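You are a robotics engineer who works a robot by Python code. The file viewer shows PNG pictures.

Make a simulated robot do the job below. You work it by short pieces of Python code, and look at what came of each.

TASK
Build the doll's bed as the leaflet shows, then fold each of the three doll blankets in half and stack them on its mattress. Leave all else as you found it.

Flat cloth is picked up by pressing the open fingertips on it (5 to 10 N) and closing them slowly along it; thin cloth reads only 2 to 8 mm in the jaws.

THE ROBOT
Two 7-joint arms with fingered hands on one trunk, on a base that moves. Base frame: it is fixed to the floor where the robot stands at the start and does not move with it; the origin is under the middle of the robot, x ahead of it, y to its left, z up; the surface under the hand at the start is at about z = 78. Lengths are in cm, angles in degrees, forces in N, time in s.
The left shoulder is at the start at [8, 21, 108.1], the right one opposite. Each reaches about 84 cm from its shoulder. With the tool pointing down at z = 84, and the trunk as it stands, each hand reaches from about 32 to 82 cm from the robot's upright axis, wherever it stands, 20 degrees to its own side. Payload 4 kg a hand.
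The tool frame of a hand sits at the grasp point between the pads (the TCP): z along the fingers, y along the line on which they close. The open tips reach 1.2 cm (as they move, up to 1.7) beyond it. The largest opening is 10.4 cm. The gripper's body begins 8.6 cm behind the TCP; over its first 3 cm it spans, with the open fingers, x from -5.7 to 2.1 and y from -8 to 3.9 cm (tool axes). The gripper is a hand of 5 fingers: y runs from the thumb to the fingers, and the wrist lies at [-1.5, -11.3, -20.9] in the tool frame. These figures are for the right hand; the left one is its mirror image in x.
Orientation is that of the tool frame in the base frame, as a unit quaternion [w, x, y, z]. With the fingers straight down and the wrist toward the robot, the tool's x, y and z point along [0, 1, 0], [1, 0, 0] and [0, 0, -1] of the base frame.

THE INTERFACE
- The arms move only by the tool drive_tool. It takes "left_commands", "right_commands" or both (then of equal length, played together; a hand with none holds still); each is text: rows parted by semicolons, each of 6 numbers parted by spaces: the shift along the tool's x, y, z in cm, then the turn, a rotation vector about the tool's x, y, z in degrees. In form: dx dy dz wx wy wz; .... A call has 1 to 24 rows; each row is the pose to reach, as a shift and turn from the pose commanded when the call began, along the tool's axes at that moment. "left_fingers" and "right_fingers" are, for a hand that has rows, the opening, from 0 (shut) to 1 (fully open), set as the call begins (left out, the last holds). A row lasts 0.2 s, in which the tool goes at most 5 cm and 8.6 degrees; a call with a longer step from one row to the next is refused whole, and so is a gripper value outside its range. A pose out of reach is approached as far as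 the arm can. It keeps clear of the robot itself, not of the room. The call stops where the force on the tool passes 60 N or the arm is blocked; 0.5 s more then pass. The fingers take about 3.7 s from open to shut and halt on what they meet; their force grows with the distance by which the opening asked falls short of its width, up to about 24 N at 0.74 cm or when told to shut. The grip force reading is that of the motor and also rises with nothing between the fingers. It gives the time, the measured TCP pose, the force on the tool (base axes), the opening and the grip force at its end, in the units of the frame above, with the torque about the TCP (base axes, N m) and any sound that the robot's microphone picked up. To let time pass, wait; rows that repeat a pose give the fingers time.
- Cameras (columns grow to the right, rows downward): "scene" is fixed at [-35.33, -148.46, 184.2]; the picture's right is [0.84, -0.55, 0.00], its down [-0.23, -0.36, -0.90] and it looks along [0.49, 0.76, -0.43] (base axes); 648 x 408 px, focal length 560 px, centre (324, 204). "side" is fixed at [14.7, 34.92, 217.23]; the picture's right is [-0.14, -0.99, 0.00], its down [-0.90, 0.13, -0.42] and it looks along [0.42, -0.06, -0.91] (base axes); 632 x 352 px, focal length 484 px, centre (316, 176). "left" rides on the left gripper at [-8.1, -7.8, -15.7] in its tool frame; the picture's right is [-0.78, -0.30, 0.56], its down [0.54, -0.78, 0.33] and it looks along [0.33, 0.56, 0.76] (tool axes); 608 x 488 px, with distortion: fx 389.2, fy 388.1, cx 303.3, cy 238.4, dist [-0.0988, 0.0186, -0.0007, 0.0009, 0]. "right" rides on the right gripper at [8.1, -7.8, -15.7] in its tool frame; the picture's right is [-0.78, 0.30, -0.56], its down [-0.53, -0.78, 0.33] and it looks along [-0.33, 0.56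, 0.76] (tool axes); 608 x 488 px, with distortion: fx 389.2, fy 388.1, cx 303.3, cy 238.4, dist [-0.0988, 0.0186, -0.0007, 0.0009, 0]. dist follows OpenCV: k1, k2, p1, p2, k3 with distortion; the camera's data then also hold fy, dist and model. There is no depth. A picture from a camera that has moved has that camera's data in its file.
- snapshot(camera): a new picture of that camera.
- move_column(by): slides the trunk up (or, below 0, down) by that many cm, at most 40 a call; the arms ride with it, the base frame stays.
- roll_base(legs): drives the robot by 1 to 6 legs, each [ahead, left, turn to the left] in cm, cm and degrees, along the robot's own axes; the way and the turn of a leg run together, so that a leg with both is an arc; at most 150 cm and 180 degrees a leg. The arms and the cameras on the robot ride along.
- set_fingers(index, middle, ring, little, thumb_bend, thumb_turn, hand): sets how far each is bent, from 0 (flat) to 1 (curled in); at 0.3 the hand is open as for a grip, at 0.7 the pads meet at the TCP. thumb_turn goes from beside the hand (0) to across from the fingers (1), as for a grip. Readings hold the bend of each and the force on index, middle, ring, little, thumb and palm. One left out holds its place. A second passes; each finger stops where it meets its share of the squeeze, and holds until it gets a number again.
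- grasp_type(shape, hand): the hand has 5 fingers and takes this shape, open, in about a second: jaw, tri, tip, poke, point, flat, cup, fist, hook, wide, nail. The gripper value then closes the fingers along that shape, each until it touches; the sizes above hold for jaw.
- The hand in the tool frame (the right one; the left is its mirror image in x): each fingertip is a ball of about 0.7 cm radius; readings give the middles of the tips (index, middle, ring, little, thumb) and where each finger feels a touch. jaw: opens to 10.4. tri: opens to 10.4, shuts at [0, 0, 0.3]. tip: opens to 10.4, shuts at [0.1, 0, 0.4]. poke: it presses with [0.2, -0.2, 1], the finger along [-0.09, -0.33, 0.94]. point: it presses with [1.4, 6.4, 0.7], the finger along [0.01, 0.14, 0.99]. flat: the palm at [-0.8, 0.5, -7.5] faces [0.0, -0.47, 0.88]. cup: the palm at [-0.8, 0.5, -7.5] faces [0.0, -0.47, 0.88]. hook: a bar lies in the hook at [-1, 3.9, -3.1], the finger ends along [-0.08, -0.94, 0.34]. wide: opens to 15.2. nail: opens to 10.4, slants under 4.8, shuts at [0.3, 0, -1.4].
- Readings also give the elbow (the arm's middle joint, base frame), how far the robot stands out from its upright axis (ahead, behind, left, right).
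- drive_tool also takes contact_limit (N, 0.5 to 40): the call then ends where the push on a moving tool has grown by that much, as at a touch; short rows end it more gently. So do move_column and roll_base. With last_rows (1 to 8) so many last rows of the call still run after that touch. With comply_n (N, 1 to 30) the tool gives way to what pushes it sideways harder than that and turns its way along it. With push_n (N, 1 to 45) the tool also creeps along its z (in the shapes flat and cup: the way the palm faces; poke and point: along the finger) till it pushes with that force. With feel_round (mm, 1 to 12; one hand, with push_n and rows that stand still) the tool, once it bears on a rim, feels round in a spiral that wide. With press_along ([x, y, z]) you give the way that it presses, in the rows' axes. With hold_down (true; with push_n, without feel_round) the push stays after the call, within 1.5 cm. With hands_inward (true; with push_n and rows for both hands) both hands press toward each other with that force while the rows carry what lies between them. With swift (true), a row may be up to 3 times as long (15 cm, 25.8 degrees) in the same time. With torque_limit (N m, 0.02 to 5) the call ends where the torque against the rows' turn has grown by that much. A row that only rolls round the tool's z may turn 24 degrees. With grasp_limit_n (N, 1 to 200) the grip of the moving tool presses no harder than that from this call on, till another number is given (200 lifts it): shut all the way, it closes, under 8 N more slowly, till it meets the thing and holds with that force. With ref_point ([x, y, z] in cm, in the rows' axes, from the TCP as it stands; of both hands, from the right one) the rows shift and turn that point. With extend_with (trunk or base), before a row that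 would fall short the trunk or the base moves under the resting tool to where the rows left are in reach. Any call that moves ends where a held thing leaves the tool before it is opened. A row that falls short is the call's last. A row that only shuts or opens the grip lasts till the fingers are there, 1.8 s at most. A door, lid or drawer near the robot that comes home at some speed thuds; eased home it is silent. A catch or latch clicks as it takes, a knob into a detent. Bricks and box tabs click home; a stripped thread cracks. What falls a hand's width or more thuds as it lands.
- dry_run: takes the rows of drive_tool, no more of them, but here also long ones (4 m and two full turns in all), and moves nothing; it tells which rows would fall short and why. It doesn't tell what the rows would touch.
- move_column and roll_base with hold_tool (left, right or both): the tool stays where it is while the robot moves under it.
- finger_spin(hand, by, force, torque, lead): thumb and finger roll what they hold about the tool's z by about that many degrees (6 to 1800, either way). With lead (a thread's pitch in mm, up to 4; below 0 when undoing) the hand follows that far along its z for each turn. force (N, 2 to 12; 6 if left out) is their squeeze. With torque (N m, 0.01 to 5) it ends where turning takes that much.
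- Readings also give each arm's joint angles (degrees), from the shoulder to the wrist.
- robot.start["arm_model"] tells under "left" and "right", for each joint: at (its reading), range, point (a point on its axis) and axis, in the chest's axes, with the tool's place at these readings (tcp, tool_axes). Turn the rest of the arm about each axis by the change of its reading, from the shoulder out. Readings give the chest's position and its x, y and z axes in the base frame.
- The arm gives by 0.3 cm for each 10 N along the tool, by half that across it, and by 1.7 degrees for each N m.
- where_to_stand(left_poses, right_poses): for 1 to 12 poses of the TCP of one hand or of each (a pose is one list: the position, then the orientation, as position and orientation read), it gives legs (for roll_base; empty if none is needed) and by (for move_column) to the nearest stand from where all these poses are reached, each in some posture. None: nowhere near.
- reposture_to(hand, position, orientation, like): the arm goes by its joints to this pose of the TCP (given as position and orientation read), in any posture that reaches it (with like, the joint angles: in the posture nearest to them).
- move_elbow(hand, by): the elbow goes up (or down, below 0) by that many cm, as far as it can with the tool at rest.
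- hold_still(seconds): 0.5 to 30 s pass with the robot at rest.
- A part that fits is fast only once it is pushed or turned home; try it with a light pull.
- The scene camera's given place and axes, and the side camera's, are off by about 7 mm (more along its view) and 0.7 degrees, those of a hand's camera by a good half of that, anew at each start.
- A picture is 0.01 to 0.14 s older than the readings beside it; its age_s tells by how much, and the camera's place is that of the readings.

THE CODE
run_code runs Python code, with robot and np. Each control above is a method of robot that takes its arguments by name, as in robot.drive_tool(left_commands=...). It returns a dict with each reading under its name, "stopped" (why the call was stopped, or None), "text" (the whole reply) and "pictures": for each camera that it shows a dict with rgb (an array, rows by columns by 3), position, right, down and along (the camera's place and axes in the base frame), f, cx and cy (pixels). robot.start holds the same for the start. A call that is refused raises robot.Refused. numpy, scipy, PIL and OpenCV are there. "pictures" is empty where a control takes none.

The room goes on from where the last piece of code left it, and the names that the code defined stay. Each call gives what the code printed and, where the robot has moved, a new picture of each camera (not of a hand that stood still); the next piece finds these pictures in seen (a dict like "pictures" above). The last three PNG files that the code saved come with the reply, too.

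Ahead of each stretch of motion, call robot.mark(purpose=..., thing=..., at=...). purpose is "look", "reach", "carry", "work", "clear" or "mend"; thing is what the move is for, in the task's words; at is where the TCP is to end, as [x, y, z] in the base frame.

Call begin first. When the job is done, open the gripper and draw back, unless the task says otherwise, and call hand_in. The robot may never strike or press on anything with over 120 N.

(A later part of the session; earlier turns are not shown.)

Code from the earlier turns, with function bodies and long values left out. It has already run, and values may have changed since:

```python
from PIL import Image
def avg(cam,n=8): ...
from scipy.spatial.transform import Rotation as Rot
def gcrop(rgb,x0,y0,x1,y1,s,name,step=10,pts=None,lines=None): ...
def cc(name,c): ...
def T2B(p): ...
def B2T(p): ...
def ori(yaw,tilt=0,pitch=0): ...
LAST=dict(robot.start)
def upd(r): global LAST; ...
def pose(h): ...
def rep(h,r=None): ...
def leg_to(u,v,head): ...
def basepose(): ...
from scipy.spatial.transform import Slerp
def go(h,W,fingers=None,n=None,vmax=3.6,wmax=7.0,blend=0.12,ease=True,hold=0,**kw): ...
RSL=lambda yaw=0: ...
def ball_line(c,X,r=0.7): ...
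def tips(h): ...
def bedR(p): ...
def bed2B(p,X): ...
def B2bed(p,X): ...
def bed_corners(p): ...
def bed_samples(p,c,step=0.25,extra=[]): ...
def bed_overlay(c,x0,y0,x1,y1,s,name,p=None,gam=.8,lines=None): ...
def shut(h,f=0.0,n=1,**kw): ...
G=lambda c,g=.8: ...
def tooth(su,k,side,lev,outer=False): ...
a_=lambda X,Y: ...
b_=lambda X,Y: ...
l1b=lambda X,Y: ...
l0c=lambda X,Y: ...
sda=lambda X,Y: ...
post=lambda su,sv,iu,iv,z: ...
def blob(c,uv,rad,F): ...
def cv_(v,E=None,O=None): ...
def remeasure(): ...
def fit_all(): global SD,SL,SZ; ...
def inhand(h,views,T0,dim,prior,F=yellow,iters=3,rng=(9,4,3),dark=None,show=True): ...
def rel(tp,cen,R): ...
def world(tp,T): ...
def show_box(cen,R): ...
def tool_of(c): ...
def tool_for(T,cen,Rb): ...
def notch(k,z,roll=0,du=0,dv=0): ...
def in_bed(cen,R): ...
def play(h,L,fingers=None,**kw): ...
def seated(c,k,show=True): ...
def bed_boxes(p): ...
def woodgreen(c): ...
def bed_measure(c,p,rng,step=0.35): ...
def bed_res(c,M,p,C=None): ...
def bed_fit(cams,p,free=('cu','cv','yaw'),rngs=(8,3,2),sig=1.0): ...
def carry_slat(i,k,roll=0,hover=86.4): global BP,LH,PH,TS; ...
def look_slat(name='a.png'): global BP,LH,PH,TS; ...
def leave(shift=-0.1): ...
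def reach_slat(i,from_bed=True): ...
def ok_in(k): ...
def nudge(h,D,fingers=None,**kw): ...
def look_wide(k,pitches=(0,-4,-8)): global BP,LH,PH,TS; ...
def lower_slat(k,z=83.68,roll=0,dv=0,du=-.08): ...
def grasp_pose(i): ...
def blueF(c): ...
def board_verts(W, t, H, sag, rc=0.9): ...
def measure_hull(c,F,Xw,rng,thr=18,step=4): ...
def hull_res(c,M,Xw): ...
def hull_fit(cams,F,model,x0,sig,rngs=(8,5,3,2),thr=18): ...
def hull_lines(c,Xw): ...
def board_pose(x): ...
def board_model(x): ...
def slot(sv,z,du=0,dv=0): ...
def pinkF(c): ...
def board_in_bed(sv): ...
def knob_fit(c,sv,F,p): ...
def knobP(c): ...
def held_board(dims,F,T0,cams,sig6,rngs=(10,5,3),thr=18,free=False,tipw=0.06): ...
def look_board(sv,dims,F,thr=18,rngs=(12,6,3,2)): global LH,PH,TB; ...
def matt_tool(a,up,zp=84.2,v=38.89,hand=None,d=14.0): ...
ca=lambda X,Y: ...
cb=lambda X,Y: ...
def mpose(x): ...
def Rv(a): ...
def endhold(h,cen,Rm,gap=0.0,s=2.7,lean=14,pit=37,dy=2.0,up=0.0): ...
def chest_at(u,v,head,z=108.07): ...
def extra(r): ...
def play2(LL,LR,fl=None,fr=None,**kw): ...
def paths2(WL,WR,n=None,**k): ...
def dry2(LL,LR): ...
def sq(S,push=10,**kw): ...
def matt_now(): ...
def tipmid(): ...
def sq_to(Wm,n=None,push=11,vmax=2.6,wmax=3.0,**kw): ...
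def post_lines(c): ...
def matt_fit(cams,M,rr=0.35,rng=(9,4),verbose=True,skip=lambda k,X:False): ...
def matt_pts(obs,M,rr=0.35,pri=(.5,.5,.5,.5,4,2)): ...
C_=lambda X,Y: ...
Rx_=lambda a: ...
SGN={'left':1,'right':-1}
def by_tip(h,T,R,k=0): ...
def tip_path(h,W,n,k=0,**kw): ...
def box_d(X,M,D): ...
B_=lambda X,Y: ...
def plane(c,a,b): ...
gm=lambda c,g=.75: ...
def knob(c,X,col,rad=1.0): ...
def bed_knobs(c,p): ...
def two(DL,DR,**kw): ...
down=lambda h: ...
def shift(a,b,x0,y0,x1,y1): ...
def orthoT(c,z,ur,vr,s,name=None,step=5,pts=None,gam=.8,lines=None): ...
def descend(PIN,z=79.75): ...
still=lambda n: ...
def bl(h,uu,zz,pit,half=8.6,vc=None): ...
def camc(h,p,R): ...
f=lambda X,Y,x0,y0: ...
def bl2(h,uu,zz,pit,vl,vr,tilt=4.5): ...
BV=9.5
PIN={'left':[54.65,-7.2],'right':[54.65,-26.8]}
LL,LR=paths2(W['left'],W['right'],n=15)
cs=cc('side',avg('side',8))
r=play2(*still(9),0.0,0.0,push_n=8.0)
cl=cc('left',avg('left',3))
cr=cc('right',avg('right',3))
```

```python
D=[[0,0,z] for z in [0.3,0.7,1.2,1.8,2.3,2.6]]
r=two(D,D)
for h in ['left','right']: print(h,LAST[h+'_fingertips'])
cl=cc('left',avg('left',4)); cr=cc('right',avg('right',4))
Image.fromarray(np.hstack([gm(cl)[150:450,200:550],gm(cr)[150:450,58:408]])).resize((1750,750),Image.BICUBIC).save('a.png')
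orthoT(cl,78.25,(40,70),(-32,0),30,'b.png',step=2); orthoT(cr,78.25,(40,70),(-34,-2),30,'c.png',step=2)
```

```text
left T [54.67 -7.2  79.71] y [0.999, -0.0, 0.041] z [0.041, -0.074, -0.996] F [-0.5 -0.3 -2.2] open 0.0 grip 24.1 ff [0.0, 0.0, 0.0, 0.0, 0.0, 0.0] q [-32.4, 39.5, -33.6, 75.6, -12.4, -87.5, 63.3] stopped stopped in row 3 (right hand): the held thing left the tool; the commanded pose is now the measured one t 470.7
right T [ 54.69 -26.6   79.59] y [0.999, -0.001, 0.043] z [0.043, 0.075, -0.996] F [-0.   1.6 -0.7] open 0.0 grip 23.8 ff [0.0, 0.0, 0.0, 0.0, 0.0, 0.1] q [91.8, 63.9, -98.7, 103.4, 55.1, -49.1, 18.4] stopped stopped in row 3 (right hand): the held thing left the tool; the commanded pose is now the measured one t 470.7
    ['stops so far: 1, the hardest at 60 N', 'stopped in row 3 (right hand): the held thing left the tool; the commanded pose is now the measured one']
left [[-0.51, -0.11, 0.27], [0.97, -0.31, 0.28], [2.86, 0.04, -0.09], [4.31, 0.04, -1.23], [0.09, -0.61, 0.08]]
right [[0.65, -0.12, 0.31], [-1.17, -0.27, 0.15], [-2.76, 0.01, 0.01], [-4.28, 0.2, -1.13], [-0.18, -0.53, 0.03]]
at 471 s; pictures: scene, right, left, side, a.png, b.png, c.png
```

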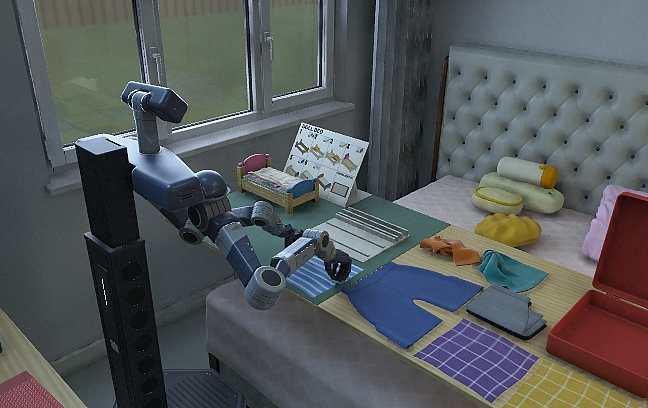

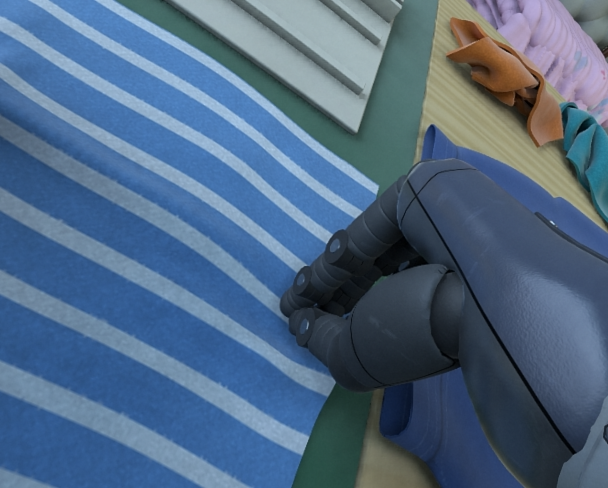

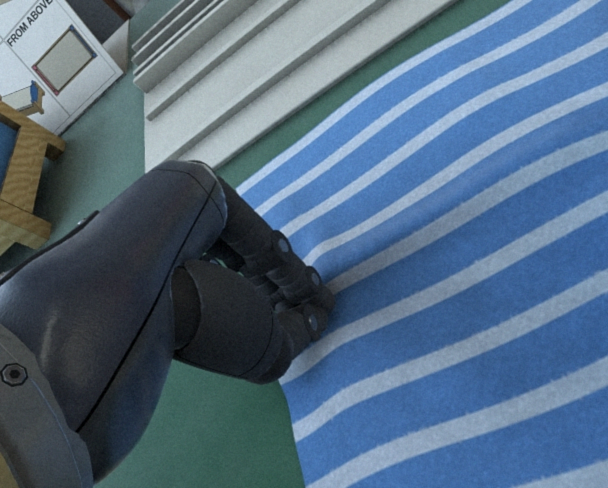

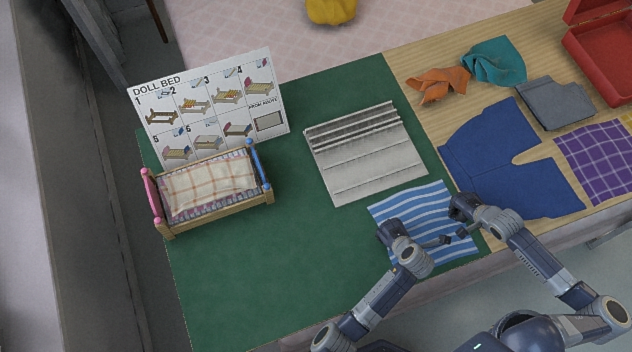

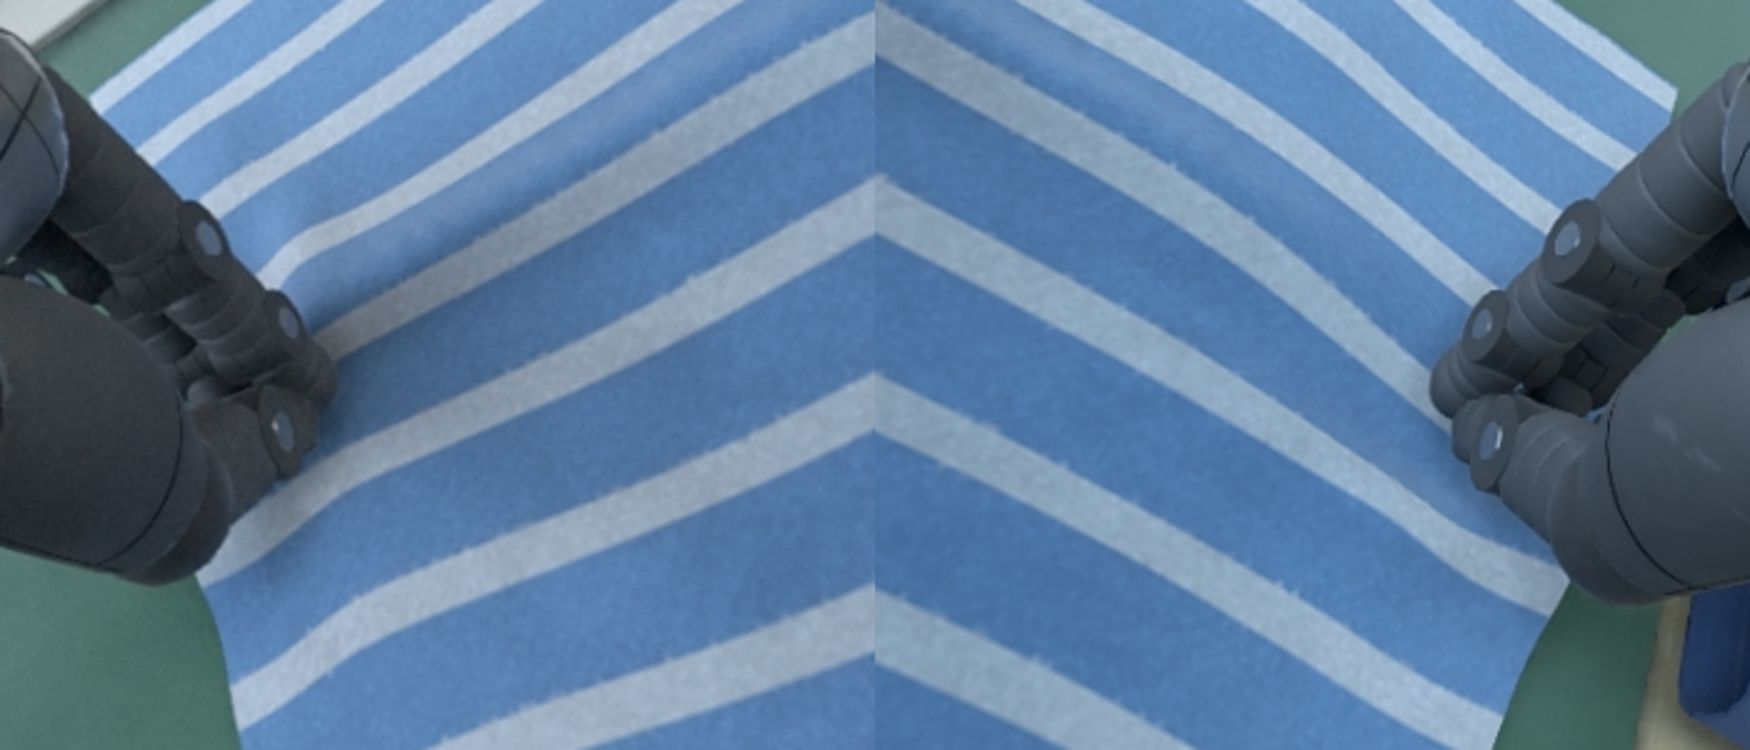

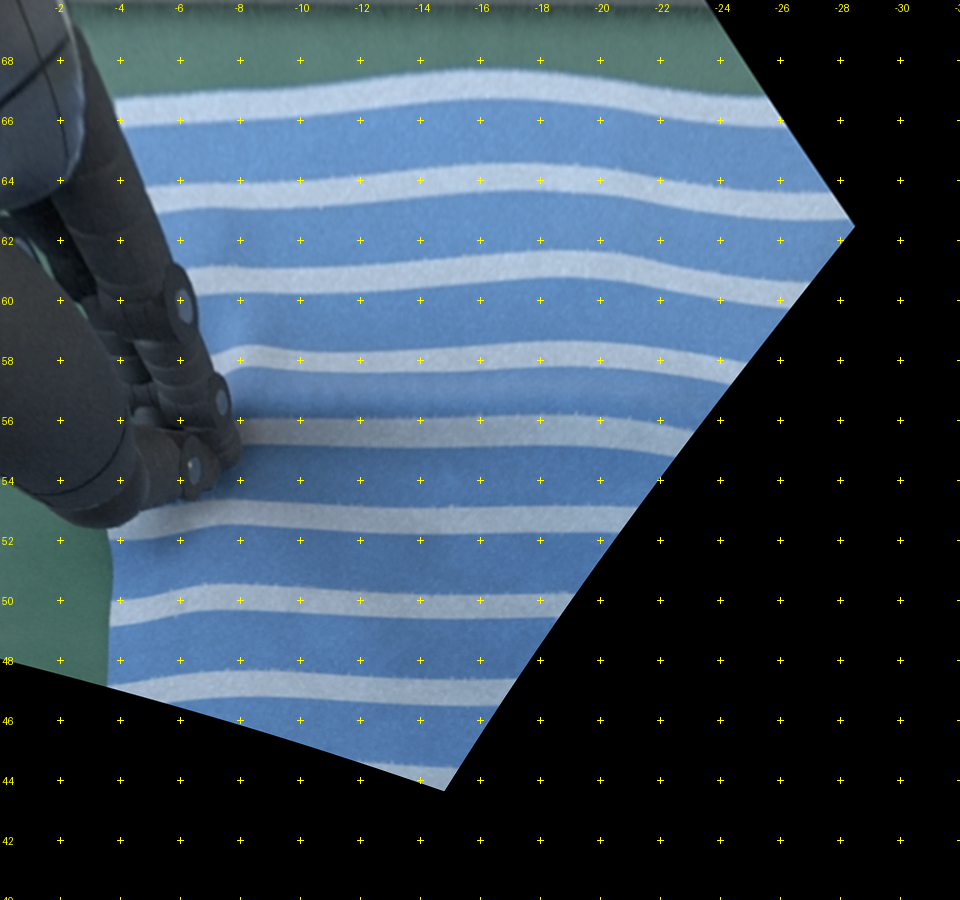

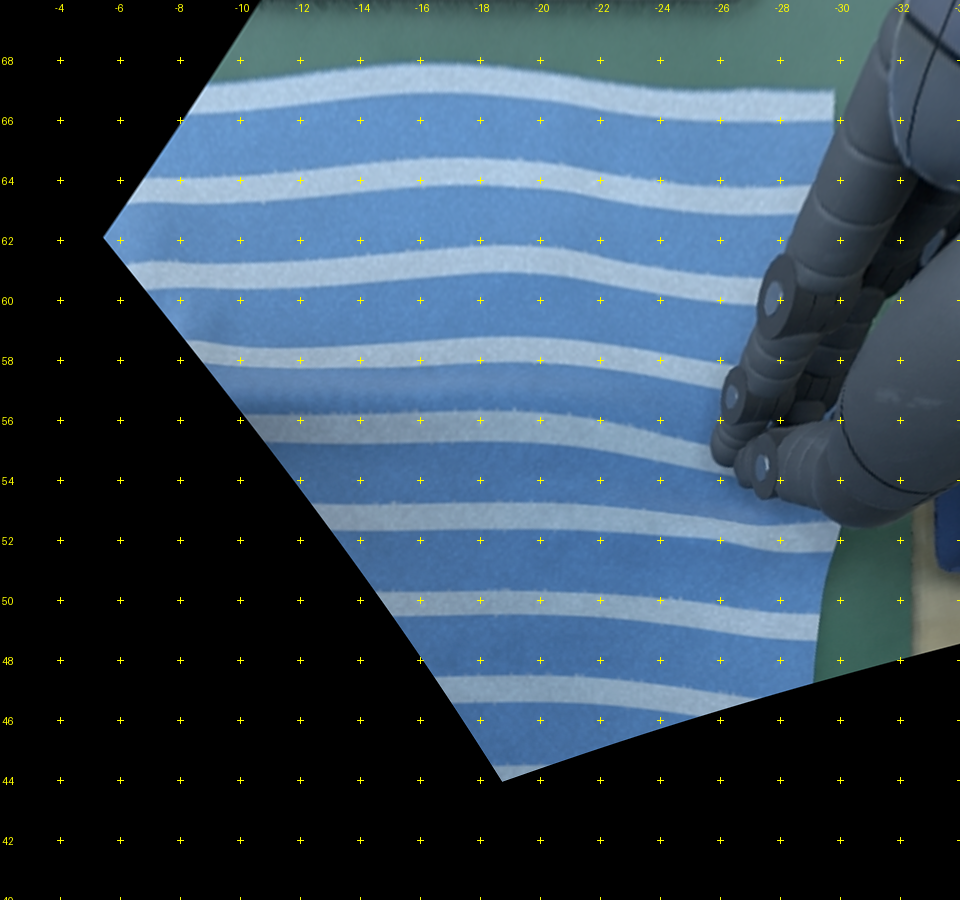

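```python
robot.mark(purpose='mend',thing='blue doll blanket (pinch again at the ridge)',at=list(map(float,T2B([56.0,-7.2,79.3]))))
PIN={'left':[56.0,-7.2],'right':[55.5,-26.8]}
RB={h:ori(-1,-4.3*SGN[h],-2.1) for h in ['left','right']}
W={h:[(pose(h)[0]+[0,0,1.3],RB[h]),(T2B(PIN[h]+[81.2]),RB[h])] for h in ['left','right']}
LL,LR=paths2(W['left'],W['right'],n=3,ease=False)
r=play2(LL,LR)
r=play2(*still(1),0.39,0.39)
cl=cc('left',avg('left',4)); cr=cc('right',avg('right',4))
orthoT(cl,78.25,(44,66),(-22,0),44,'b.png',step=1); orthoT(cr,78.25,(44,66),(-34,-12),44,'c.png',step=1)
for h in ['left','right']: print(h,LAST[h+'_fingertips'],[B2T(t) for t in tips(h)[[0,1,4]]])
```

```text
left T [55.96 -7.28 81.16] y [0.999, -0.015, 0.041] z [0.039, -0.073, -0.997] F [ 0.5 -3.  -0.3] open 0.12 grip 0.1 ff [0.0, 0.0, 0.0, 0.0, 0.0, 0.0] q [-31.9, 42.0, -32.7, 74.5, -10.7, -87.7, 60.7] stopped None t 472.4
right T [ 55.53 -26.83  81.16] y [0.999, -0.015, 0.042] z [0.043, 0.075, -0.996] F [-0.3  2.3 -0.3] open 0.0 grip 0.1 ff [0.0, 0.0, 0.0, 0.1, 0.1, 0.1] q [89.9, 65.4, -96.0, 103.2, 56.4, -51.2, 19.7] stopped None t 472.4
    ['stops so far: 1, the hardest at 60 N']
left T [55.96 -7.27 81.17] y [0.999, -0.015, 0.041] z [0.039, -0.073, -0.997] F [ 0.6 -3.  -0.4] open 4.29 grip 0.0 ff [0.0, 0.0, 0.0, 0.0, 0.0, 0.1] q [-31.9, 42.0, -32.7, 74.5, -10.7, -87.7, 60.7] stopped None t 473.5
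right T [ 55.53 -26.82  81.16] y [0.999, -0.015, 0.042] z [0.043, 0.075, -0.996] F [-0.4  2.4 -0.3] open 4.03 grip 0.0 ff [0.0, 0.0, 0.1, 0.0, 0.0, 0.1] q [89.9, 65.4, -96.0, 103.2, 56.4, -51.2, 19.7] stopped None t 473.5
    ['stops so far: 1, the hardest at 60 N']
left [[-0.58, 2.77, 0.4], [1.09, 2.76, 0.37], [2.84, 2.74, -0.06], [4.25, 2.89, -1.2], [-0.01, -2.85, 0.19]] [array([58.74, -7.92, 80.93]), array([58.76, -6.25, 80.83]), array([53.12, -7.25, 80.87])]
right [[0.56, 2.67, 0.33], [-1.22, 2.82, 0.4], [-2.73, 2.68, 0.08], [-4.21, 3.03, -1.21], [-0.08, -2.72, 0.3]] [array([ 58.22, -26.27,  80.99]), array([ 58.35, -28.05,  80.79]), array([ 52.83, -26.83,  80.74])]
at 474 s; pictures: scene, right, left, side, b.png, c.png
```

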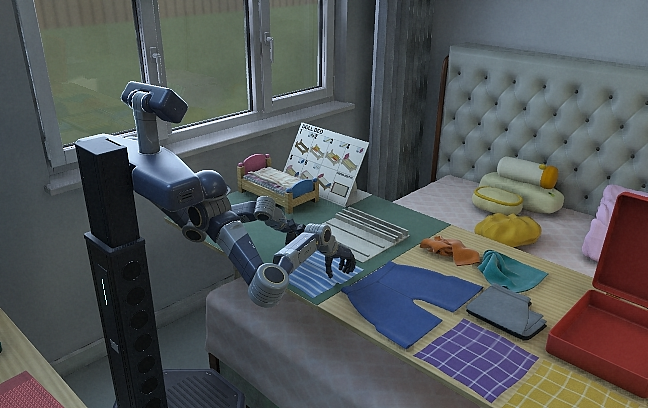

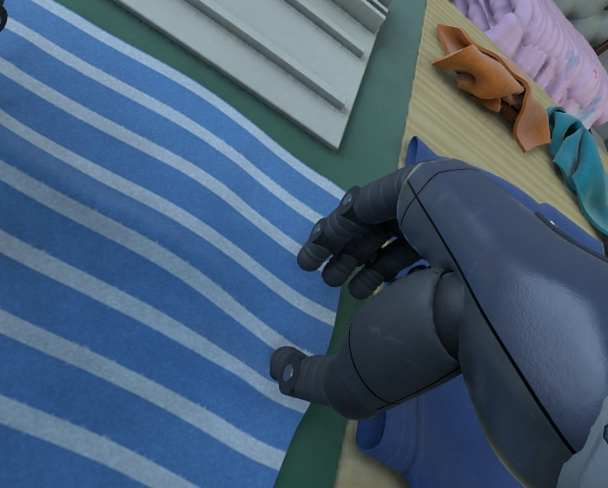

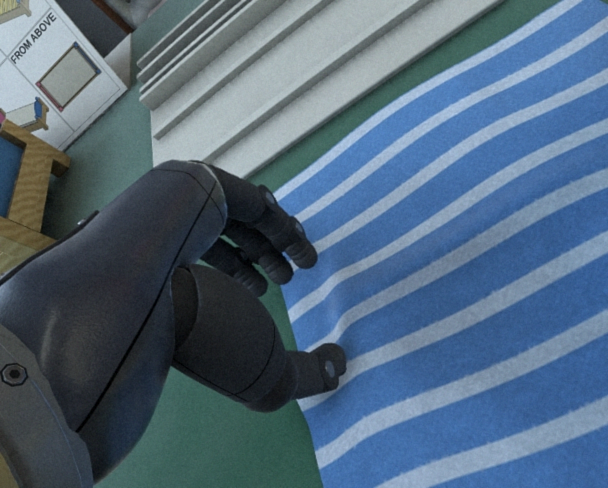

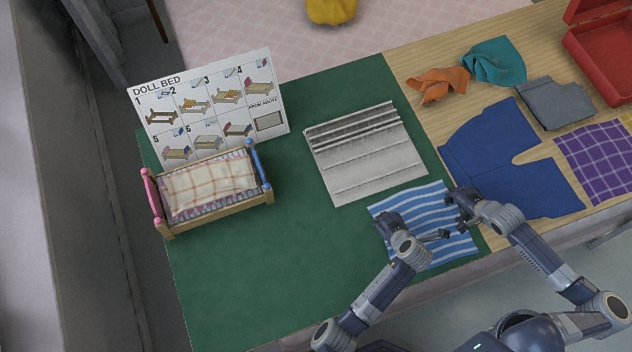

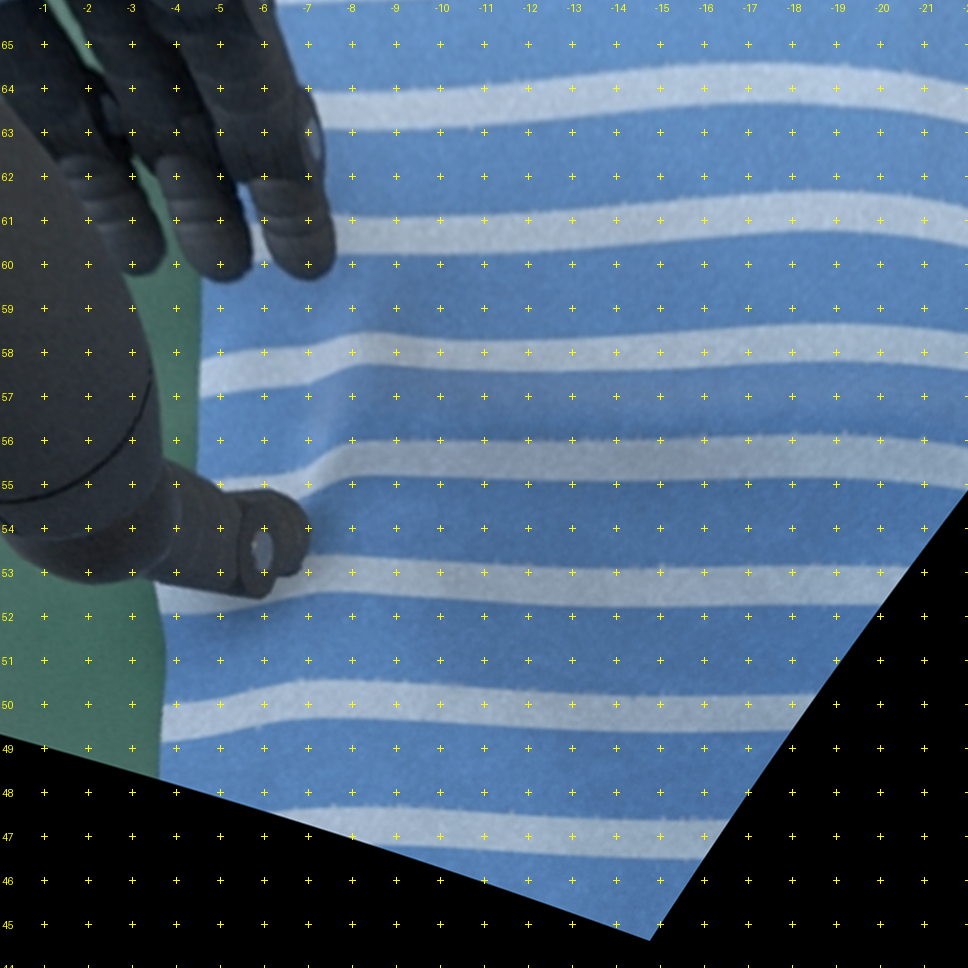

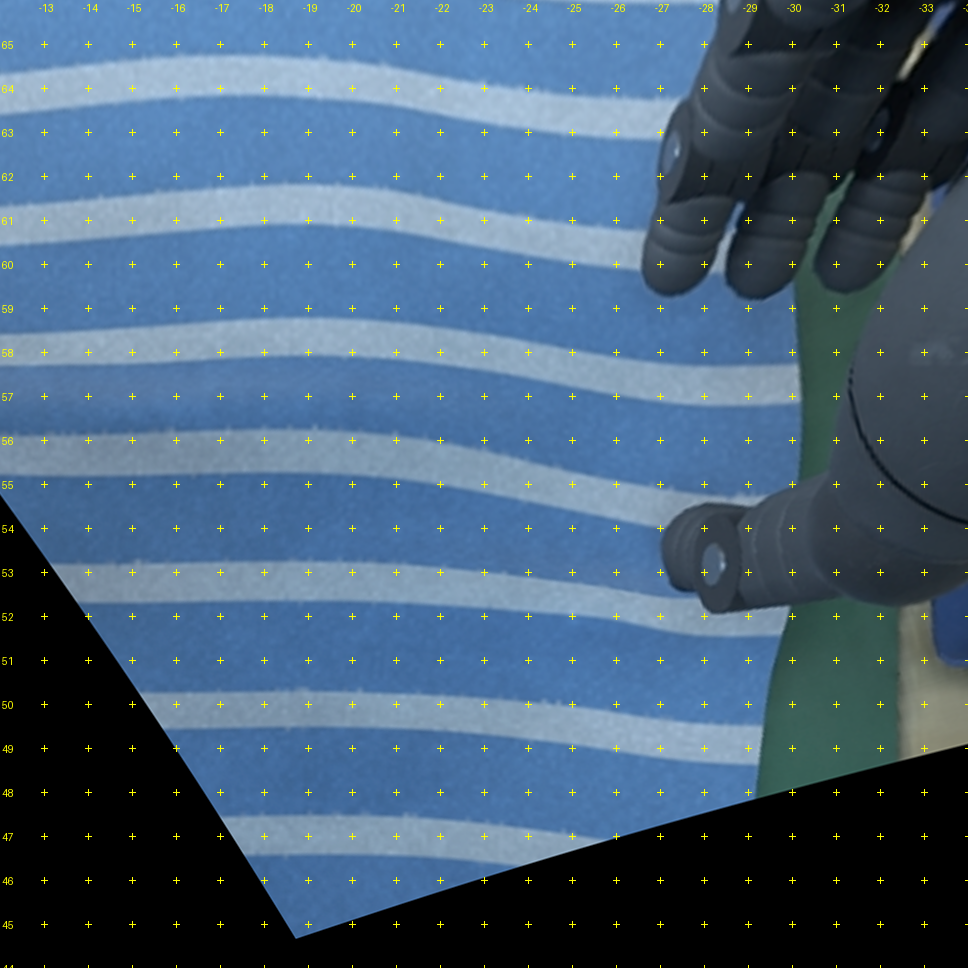

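```python
PIN={'left':[55.95,-7.7],'right':[55.45,-26.5]}
RB={h:ori(-1,-5.3*SGN[h],-2.1) for h in ['left','right']}
print(np.linalg.norm(camc('left',T2B(PIN['left']+[79]),RB['left'])-camc('right',T2B(PIN['right']+[79]),RB['right'])))
r=descend(PIN,79.55)
r=play2(*still(3),push_n=8.5)
robot.mark(purpose='work',thing='blue doll blanket (pinch its midline)',at=list(map(float,pose('left')[0])))
r=play2(*still(10),0.0,0.0,push_n=8.5)
for h in ['left','right']: print(h,LAST[h+'_fingertips'],LAST[h+'_mean force'])
cl=cc('left',avg('left',3)); cr=cc('right',avg('right',3))
Image.fromarray(np.hstack([gm(cl)[150:450,200:550],gm(cr)[150:450,58:408]])).resize((1750,750),Image.BICUBIC).save('a.png')
```

```text
5.578205993747217
left T [55.99 -7.63 79.49] y [0.999, -0.019, 0.03] z [0.028, -0.095, -0.995] F [-1.  -1.1 -1.1] open 4.21 grip 0.0 ff [0.1, 0.0, 0.0, 0.0, 0.0, 0.1] q [-31.8, 40.5, -32.5, 73.1, -10.5, -84.3, 61.6] stopped None t 474.9
right T [ 55.42 -26.5   79.5 ] y [0.999, -0.024, 0.026] z [0.028, 0.088, -0.996] F [1.1 1.2 1.6] open 4.03 grip 0.2 ff [0.1, 0.0, 0.0, 0.0, 0.0, 0.0] q [89.8, 63.5, -97.4, 101.8, 55.2, -50.4, 19.7] stopped None t 474.9
    ['stops so far: 1, the hardest at 60 N']
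left T [55.98 -7.82 79.32] y [0.999, -0.022, 0.03] z [0.028, -0.097, -0.995] F [-1.4  0.2 10.1] open 4.12 grip 0.0 ff [0.0, 0.0, 0.1, 0.0, 0.0, 0.0] q [-32.1, 40.7, -32.3, 72.2, -10.2, -83.6, 61.7] stopped None t 476.0
right T [ 55.36 -26.51  79.25] y [0.999, -0.023, 0.027] z [0.029, 0.086, -0.996] F [0.8 0.7 6.5] open 4.15 grip 0.1 ff [0.1, 0.0, 0.0, 0.0, 0.0, 0.1] q [89.7, 63.0, -97.7, 101.3, 54.8, -50.0, 19.5] stopped None t 476.0
    ['stops so far: 1, the hardest at 60 N']
left T [56.02 -7.97 79.26] y [0.999, -0.021, 0.038] z [0.036, -0.101, -0.994] F [ 0.2 -3.5  8. ] open 0.0 grip 23.7 ff [0.1, 0.1, 0.1, 0.1, 0.0, 0.0] q [-32.1, 40.5, -32.5, 72.3, -10.7, -83.2, 62.0] stopped None t 480.5
right T [ 55.53 -26.5   79.11] y [0.999, -0.023, 0.035] z [0.037, 0.082, -0.996] F [1.4 0.7 9.2] open 0.26 grip 24.2 ff [0.0, 0.0, 0.1, 0.0, 0.0, 0.1] q [89.7, 62.6, -97.7, 101.3, 54.0, -49.7, 19.7] stopped None t 480.5
    ['stops so far: 1, the hardest at 60 N']
left [[-0.64, -0.1, 0.27], [1.18, -0.22, 0.28], [2.8, -0.1, -0.06], [4.18, 0.21, -1.29], [-0.12, -1.41, 0.28]] [0.7, -2.94, 8.5]
right [[0.54, 0.07, 0.43], [-0.94, 0.2, 0.12], [-2.67, -0.14, 0.02], [-4.2, 0.24, -1.25], [0.0, -1.18, 0.08]] [1.26, 1.43, 8.68]
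at 481 s; pictures: scene, right, left, side, a.png
```

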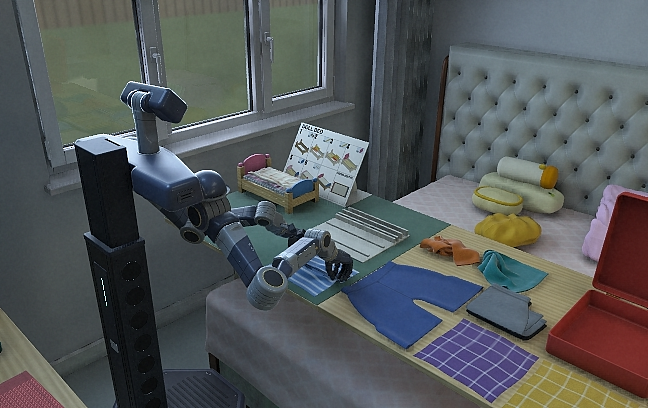

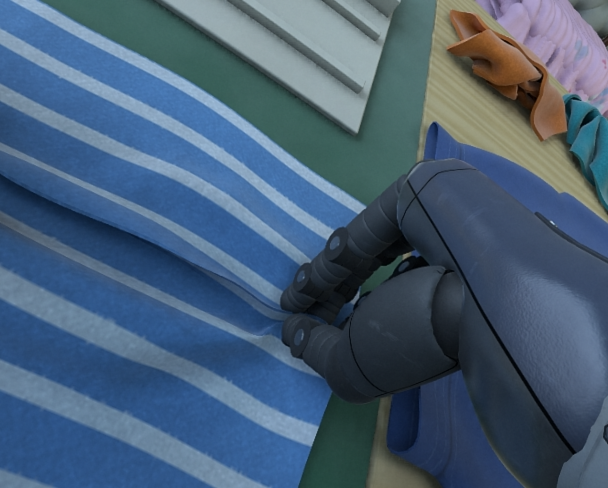

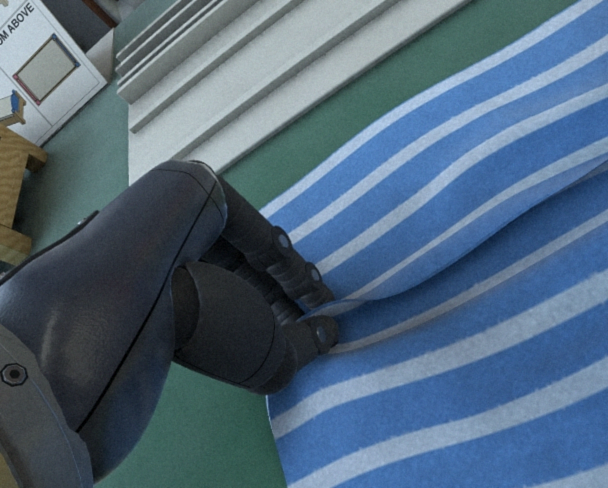

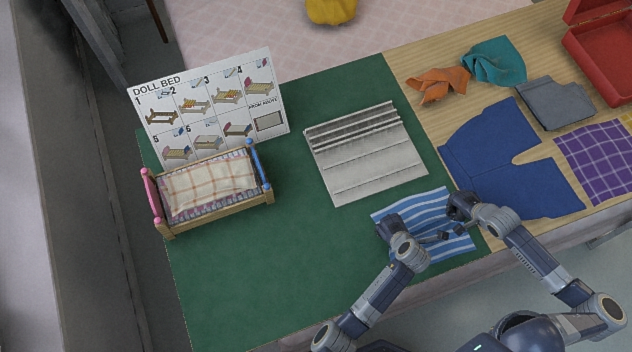

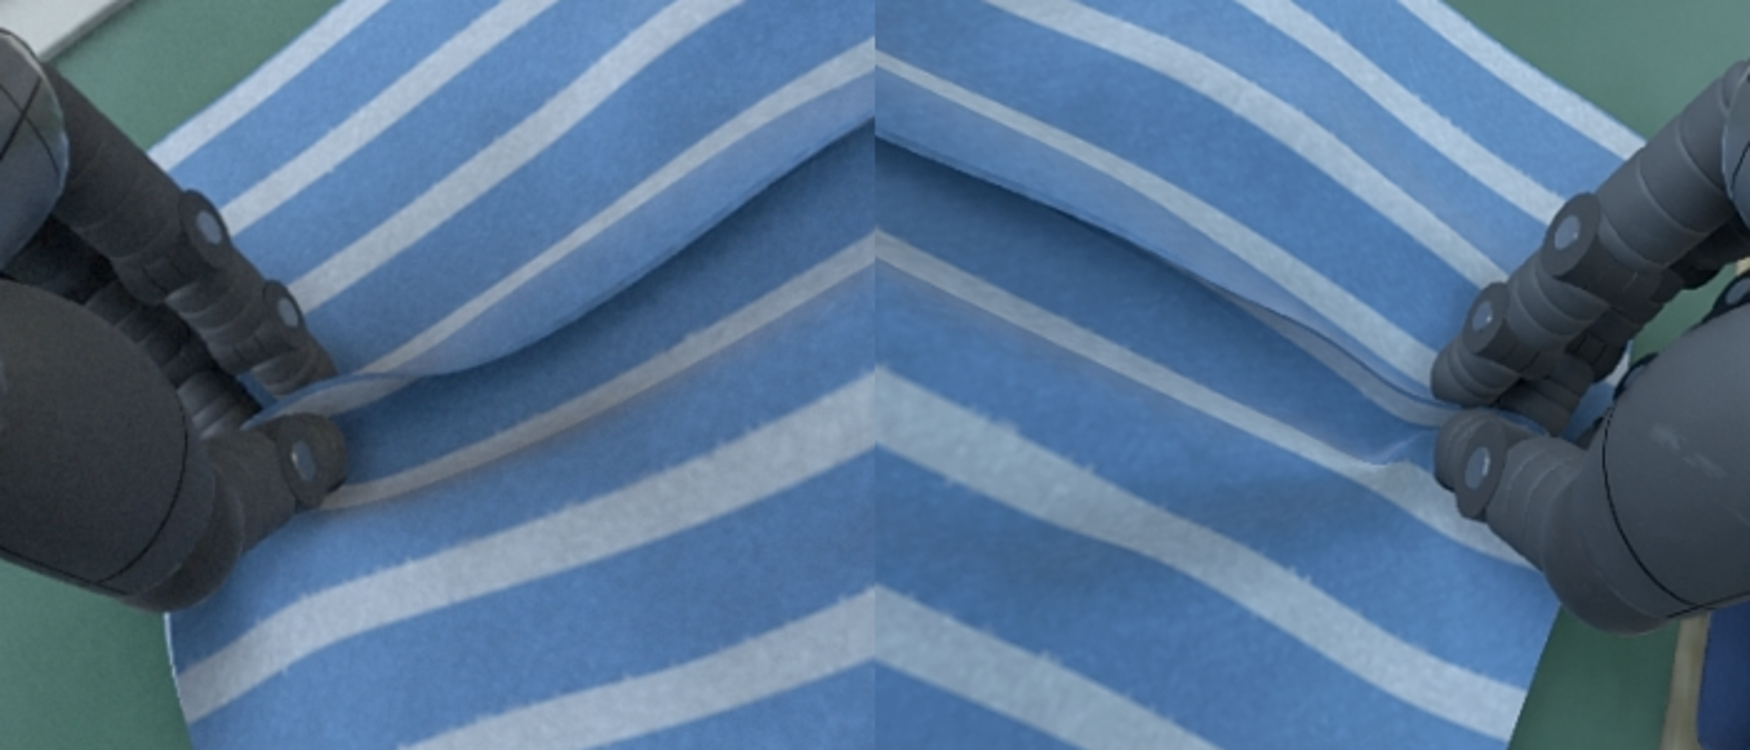

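```python
robot.mark(purpose='work',thing='blue doll blanket (fold in half by lifting its midline)',at=list(map(float,T2B([55.8,-7.8,95]))))
(pl,Rl),(pr,Rr)=pose('left'),pose('right')
El=(T2B([55.8,-7.85,95]),ori(0,-5.8,-5)); Er=(T2B([55.8,-26.5,95]),ori(0,5.8,-5))
zz=np.cumsum([0.3,0.4,0.55,0.7,0.9,1.1,1.3,1.5,1.6,1.6,1.6,1.5,1.2,0.9,0.5,0.2]); tt=zz/zz[-1]
def interp(p0,R0,E,tt):
    sl=Slerp([0,1],Rot.from_matrix(np.array([R0,E[1]]))); return [(p0+(E[0]-p0)*t,sl(min(1,t)).as_matrix()) for t in tt]
r=play2(interp(pl,Rl,El,tt),interp(pr,Rr,Er,tt))
for h in ['left','right']: print(h,LAST[h+'_fingertips'])
cl=cc('left',avg('left',4)); cr=cc('right',avg('right',4))
Image.fromarray(np.hstack([gm(cl)[150:488,200:608],gm(cr)[150:488,0:408]])).resize((1632,676),Image.BICUBIC).save('a.png')
csc=cc('scene',avg('scene',8)); gcrop(gm(csc),260,190,380,310,9,'b.png',step=10)
```

```text
left T [55.83 -7.76 94.42] y [0.997, 0.001, 0.081] z [0.081, -0.099, -0.992] F [-1.6 -3.6 -2. ] open 0.0 grip 23.8 ff [0.0, 0.0, 0.0, 0.0, 0.0, 0.1] q [-34.9, 55.4, -28.5, 80.2, -8.6, -103.3, 55.7] stopped None t 484.1
right T [ 55.74 -26.51  94.59] y [0.997, -0.003, 0.081] z [0.081, 0.113, -0.99] F [0.6 3.2 0.6] open 0.0 grip 24.8 ff [0.0, 0.0, 0.0, 0.0, 0.0, 0.0] q [87.9, 78.7, -78.1, 107.8, 74.9, -63.1, 20.8] stopped None t 484.1
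    ['stops so far: 1, the hardest at 60 N']
left [[-0.64, -0.1, 0.27], [1.21, -0.09, 0.36], [2.8, -0.1, -0.06], [4.18, 0.21, -1.29], [-0.15, -1.43, 0.26]]
right [[0.65, 0.14, 0.4], [-1.3, 0.07, 0.3], [-2.8, -0.01, 0.01], [-4.2, 0.24, -1.25], [-0.12, -0.94, 0.05]]
at 485 s; pictures: scene, right, left, side, a.png, b.png
```

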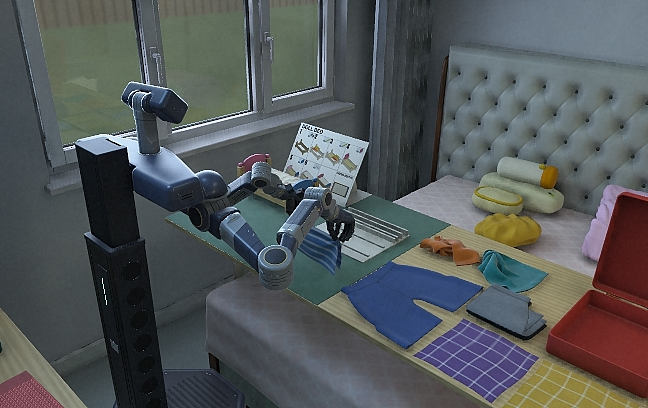

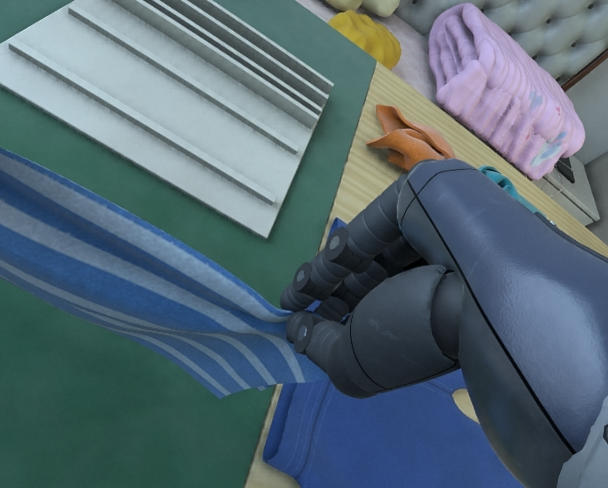

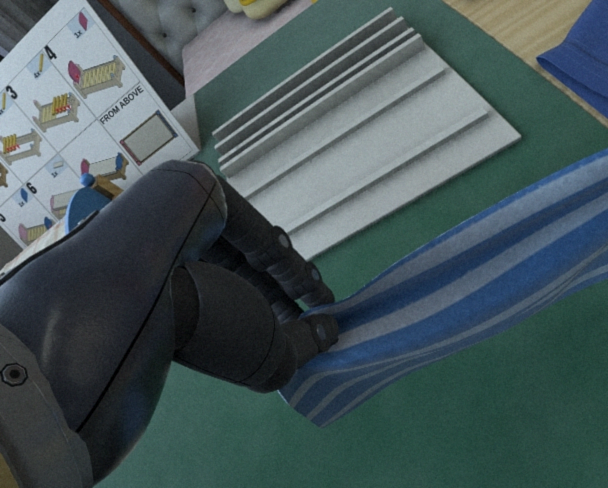

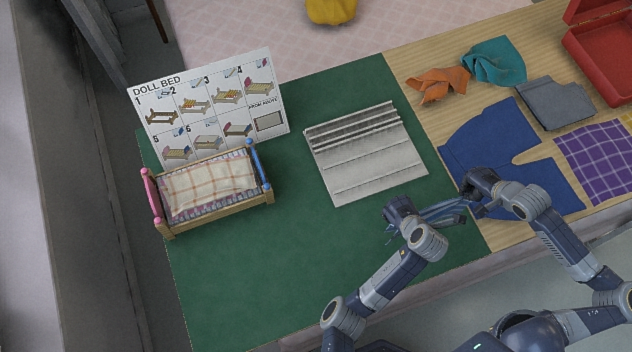

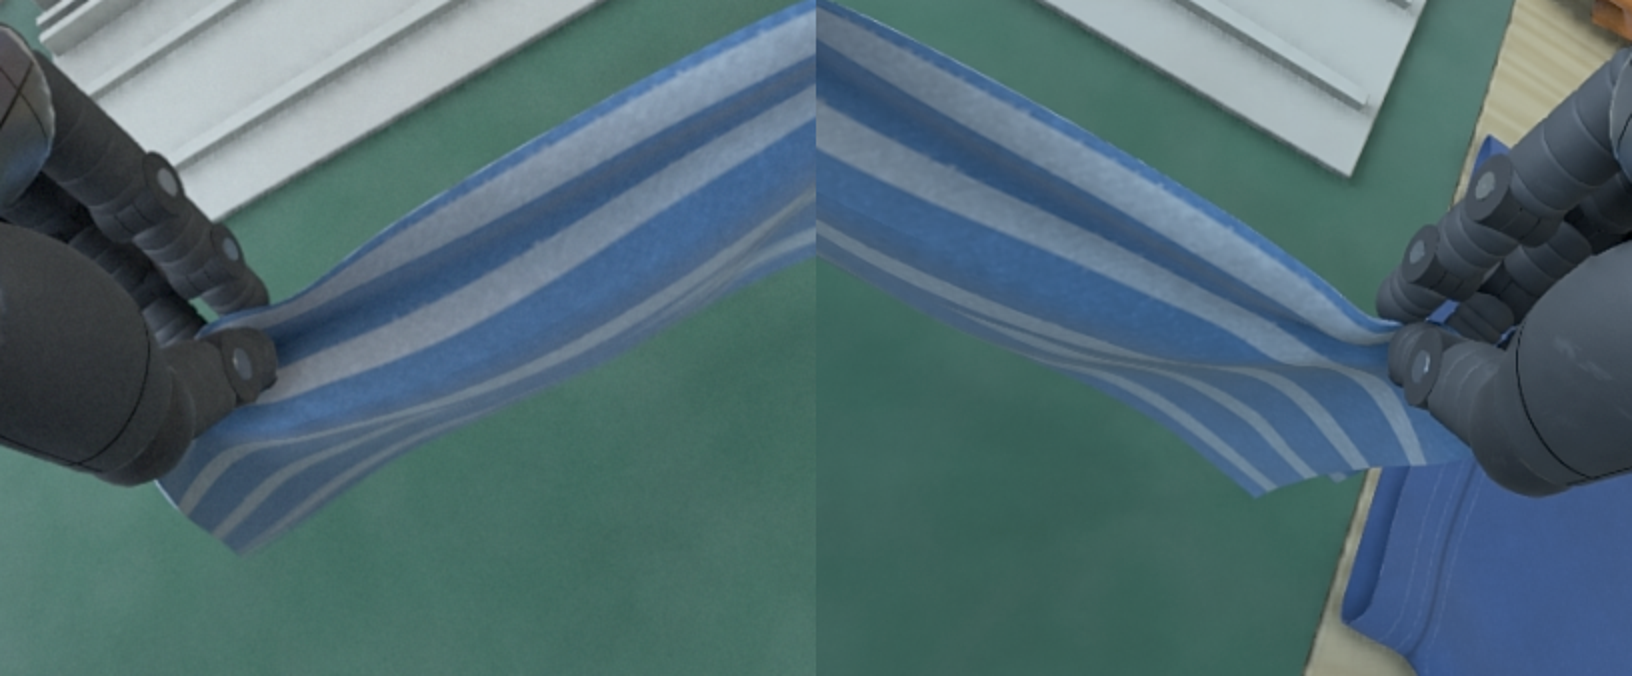

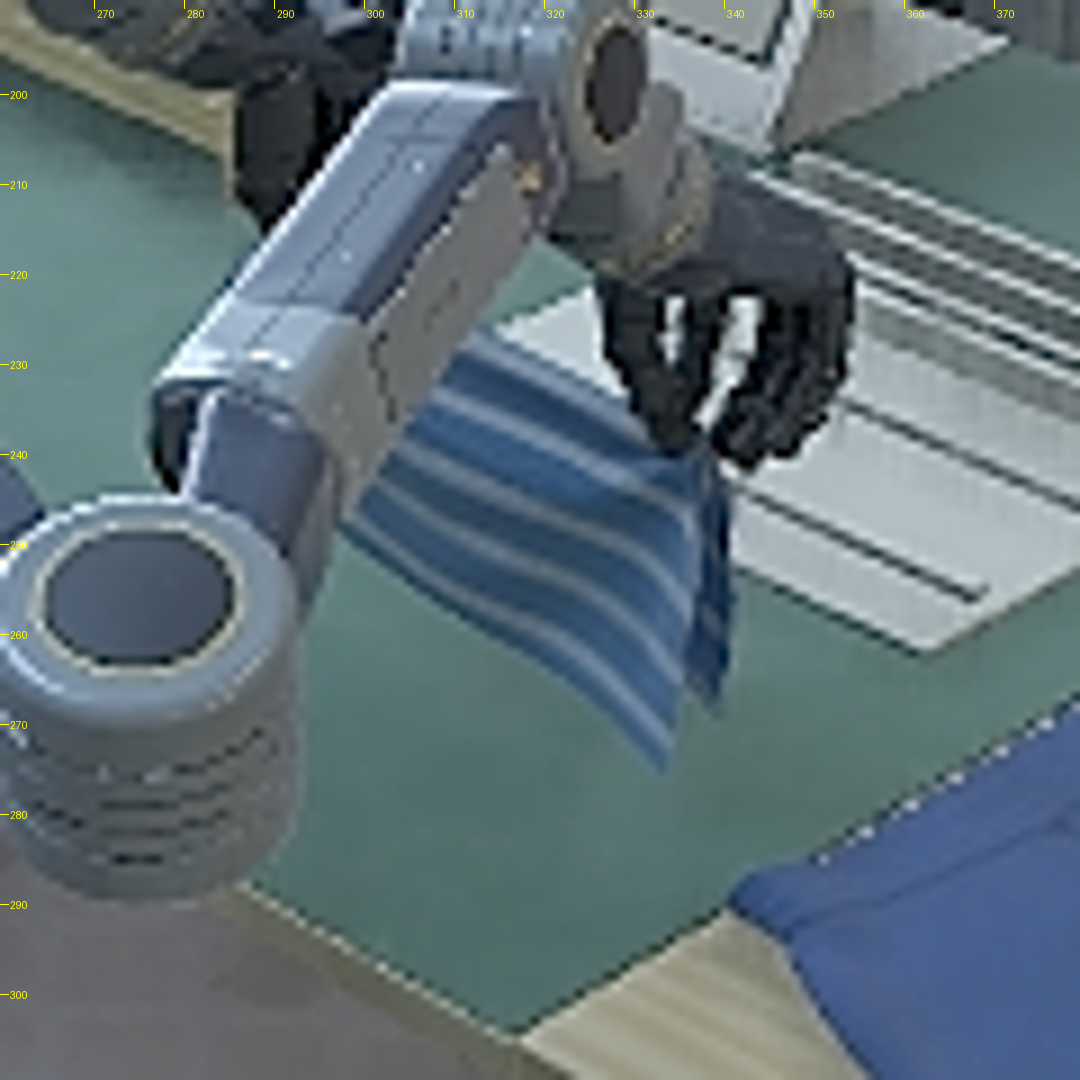

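```python
robot.mark(purpose='carry',thing='blue doll blanket onto the plaid one',at=list(map(float,T2B([82.6,47.9,90.9]))))
lg=leg_to(8.5,32.2,0); print(lg)
r=upd(robot.roll_base(legs=[lg])); rep('left'); rep('right'); extra(r); print(basepose())
VL,VR=47.9,29.3
(pl,Rl),(pr,Rr)=pose('left'),pose('right'); vl,vr=B2T(pl)[1],B2T(pr)[1]
W={h:[bl2(h,62,101,-12,(VL+vl)/2+2,(VR+vr)/2+2,5.8),bl2(h,72,104.3,-22,VL,VR,5.8),bl2(h,88,104.3,-36,VL,VR,5.8),bl2(h,94.8,103.2,-41,VL,VR,5.8)] for h in ['left','right']}
LL,LR=paths2(W['left'],W['right'],n=24)
print([round(float(np.linalg.norm(camc('left',*a)-camc('right',*b))),1) for a,b in zip(LL,LR)])
print([round(float(np.linalg.norm(a[0]-b[0])),2) for a,b in zip(LL,LR)])
print(max(np.linalg.norm(LL[i+1][0]-LL[i][0]) for i in range(23)))
r=dry2(LL,LR)
print([B2T(LAST[h+'_elbow']) for h in ['left','right']])
```

```text
[0.38, 22.7, 0.05]
left T [56.26 14.72 94.37] y [0.997, 0.001, 0.081] z [0.081, -0.099, -0.992] F [-0.6 -2.8 -3.1] open 0.0 grip 23.9 ff [0.1, 0.0, 0.0, 0.0, 0.1, 0.0] q [-34.9, 55.4, -28.5, 80.1, -8.7, -103.2, 55.7] stopped None t 487.3
right T [56.15 -4.04 94.56] y [0.997, -0.003, 0.081] z [0.081, 0.113, -0.99] F [ 0.2  3.9 -0.9] open 0.0 grip 23.9 ff [0.0, 0.0, 0.0, 0.0, 0.0, 0.0] q [87.9, 78.7, -78.1, 107.8, 74.9, -63.1, 20.7] stopped None t 487.3
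    ['stops so far: 1, the hardest at 60 N']
(array([ 8.76, 32.61]), np.float64(-0.049999999999998934))
[5.9, 5.9, 5.9, 5.8, 5.8, 5.8, 5.8, 5.7, 5.7, 5.7, 5.7, 5.7, 5.7, 5.7, 5.7, 5.7, 5.7, 5.7, 5.7, 5.7, 5.7, 5.7, 5.7, 5.7]
[18.75, 18.74, 18.73, 18.72, 18.71, 18.7, 18.69, 18.68, 18.67, 18.67, 18.66, 18.65, 18.64, 18.63, 18.61, 18.6, 18.6, 18.6, 18.6, 18.6, 18.6, 18.6, 18.6, 18.6]
2.7990653296703396
every row is in reach
left fingertips at the last pose, as now bent (base frame): [[81.9, 67.4, 103.1], [81.6, 69.2, 102.8], [81.1, 70.8, 103.0], [80.2, 72.2, 104.0], [80.7, 67.6, 102.2]]
right fingertips at the last pose, as now bent (base frame): [[85.9, 50.7, 103.0], [86.4, 48.7, 103.0], [86.5, 47.2, 103.0], [86.4, 45.5, 103.9], [85.1, 49.7, 102.5]]
[array([36.75, 40.29, 94.3 ]), array([ 15.97, -18.45, 106.6 ])]
at 487 s; pictures: scene, right, left, side
```

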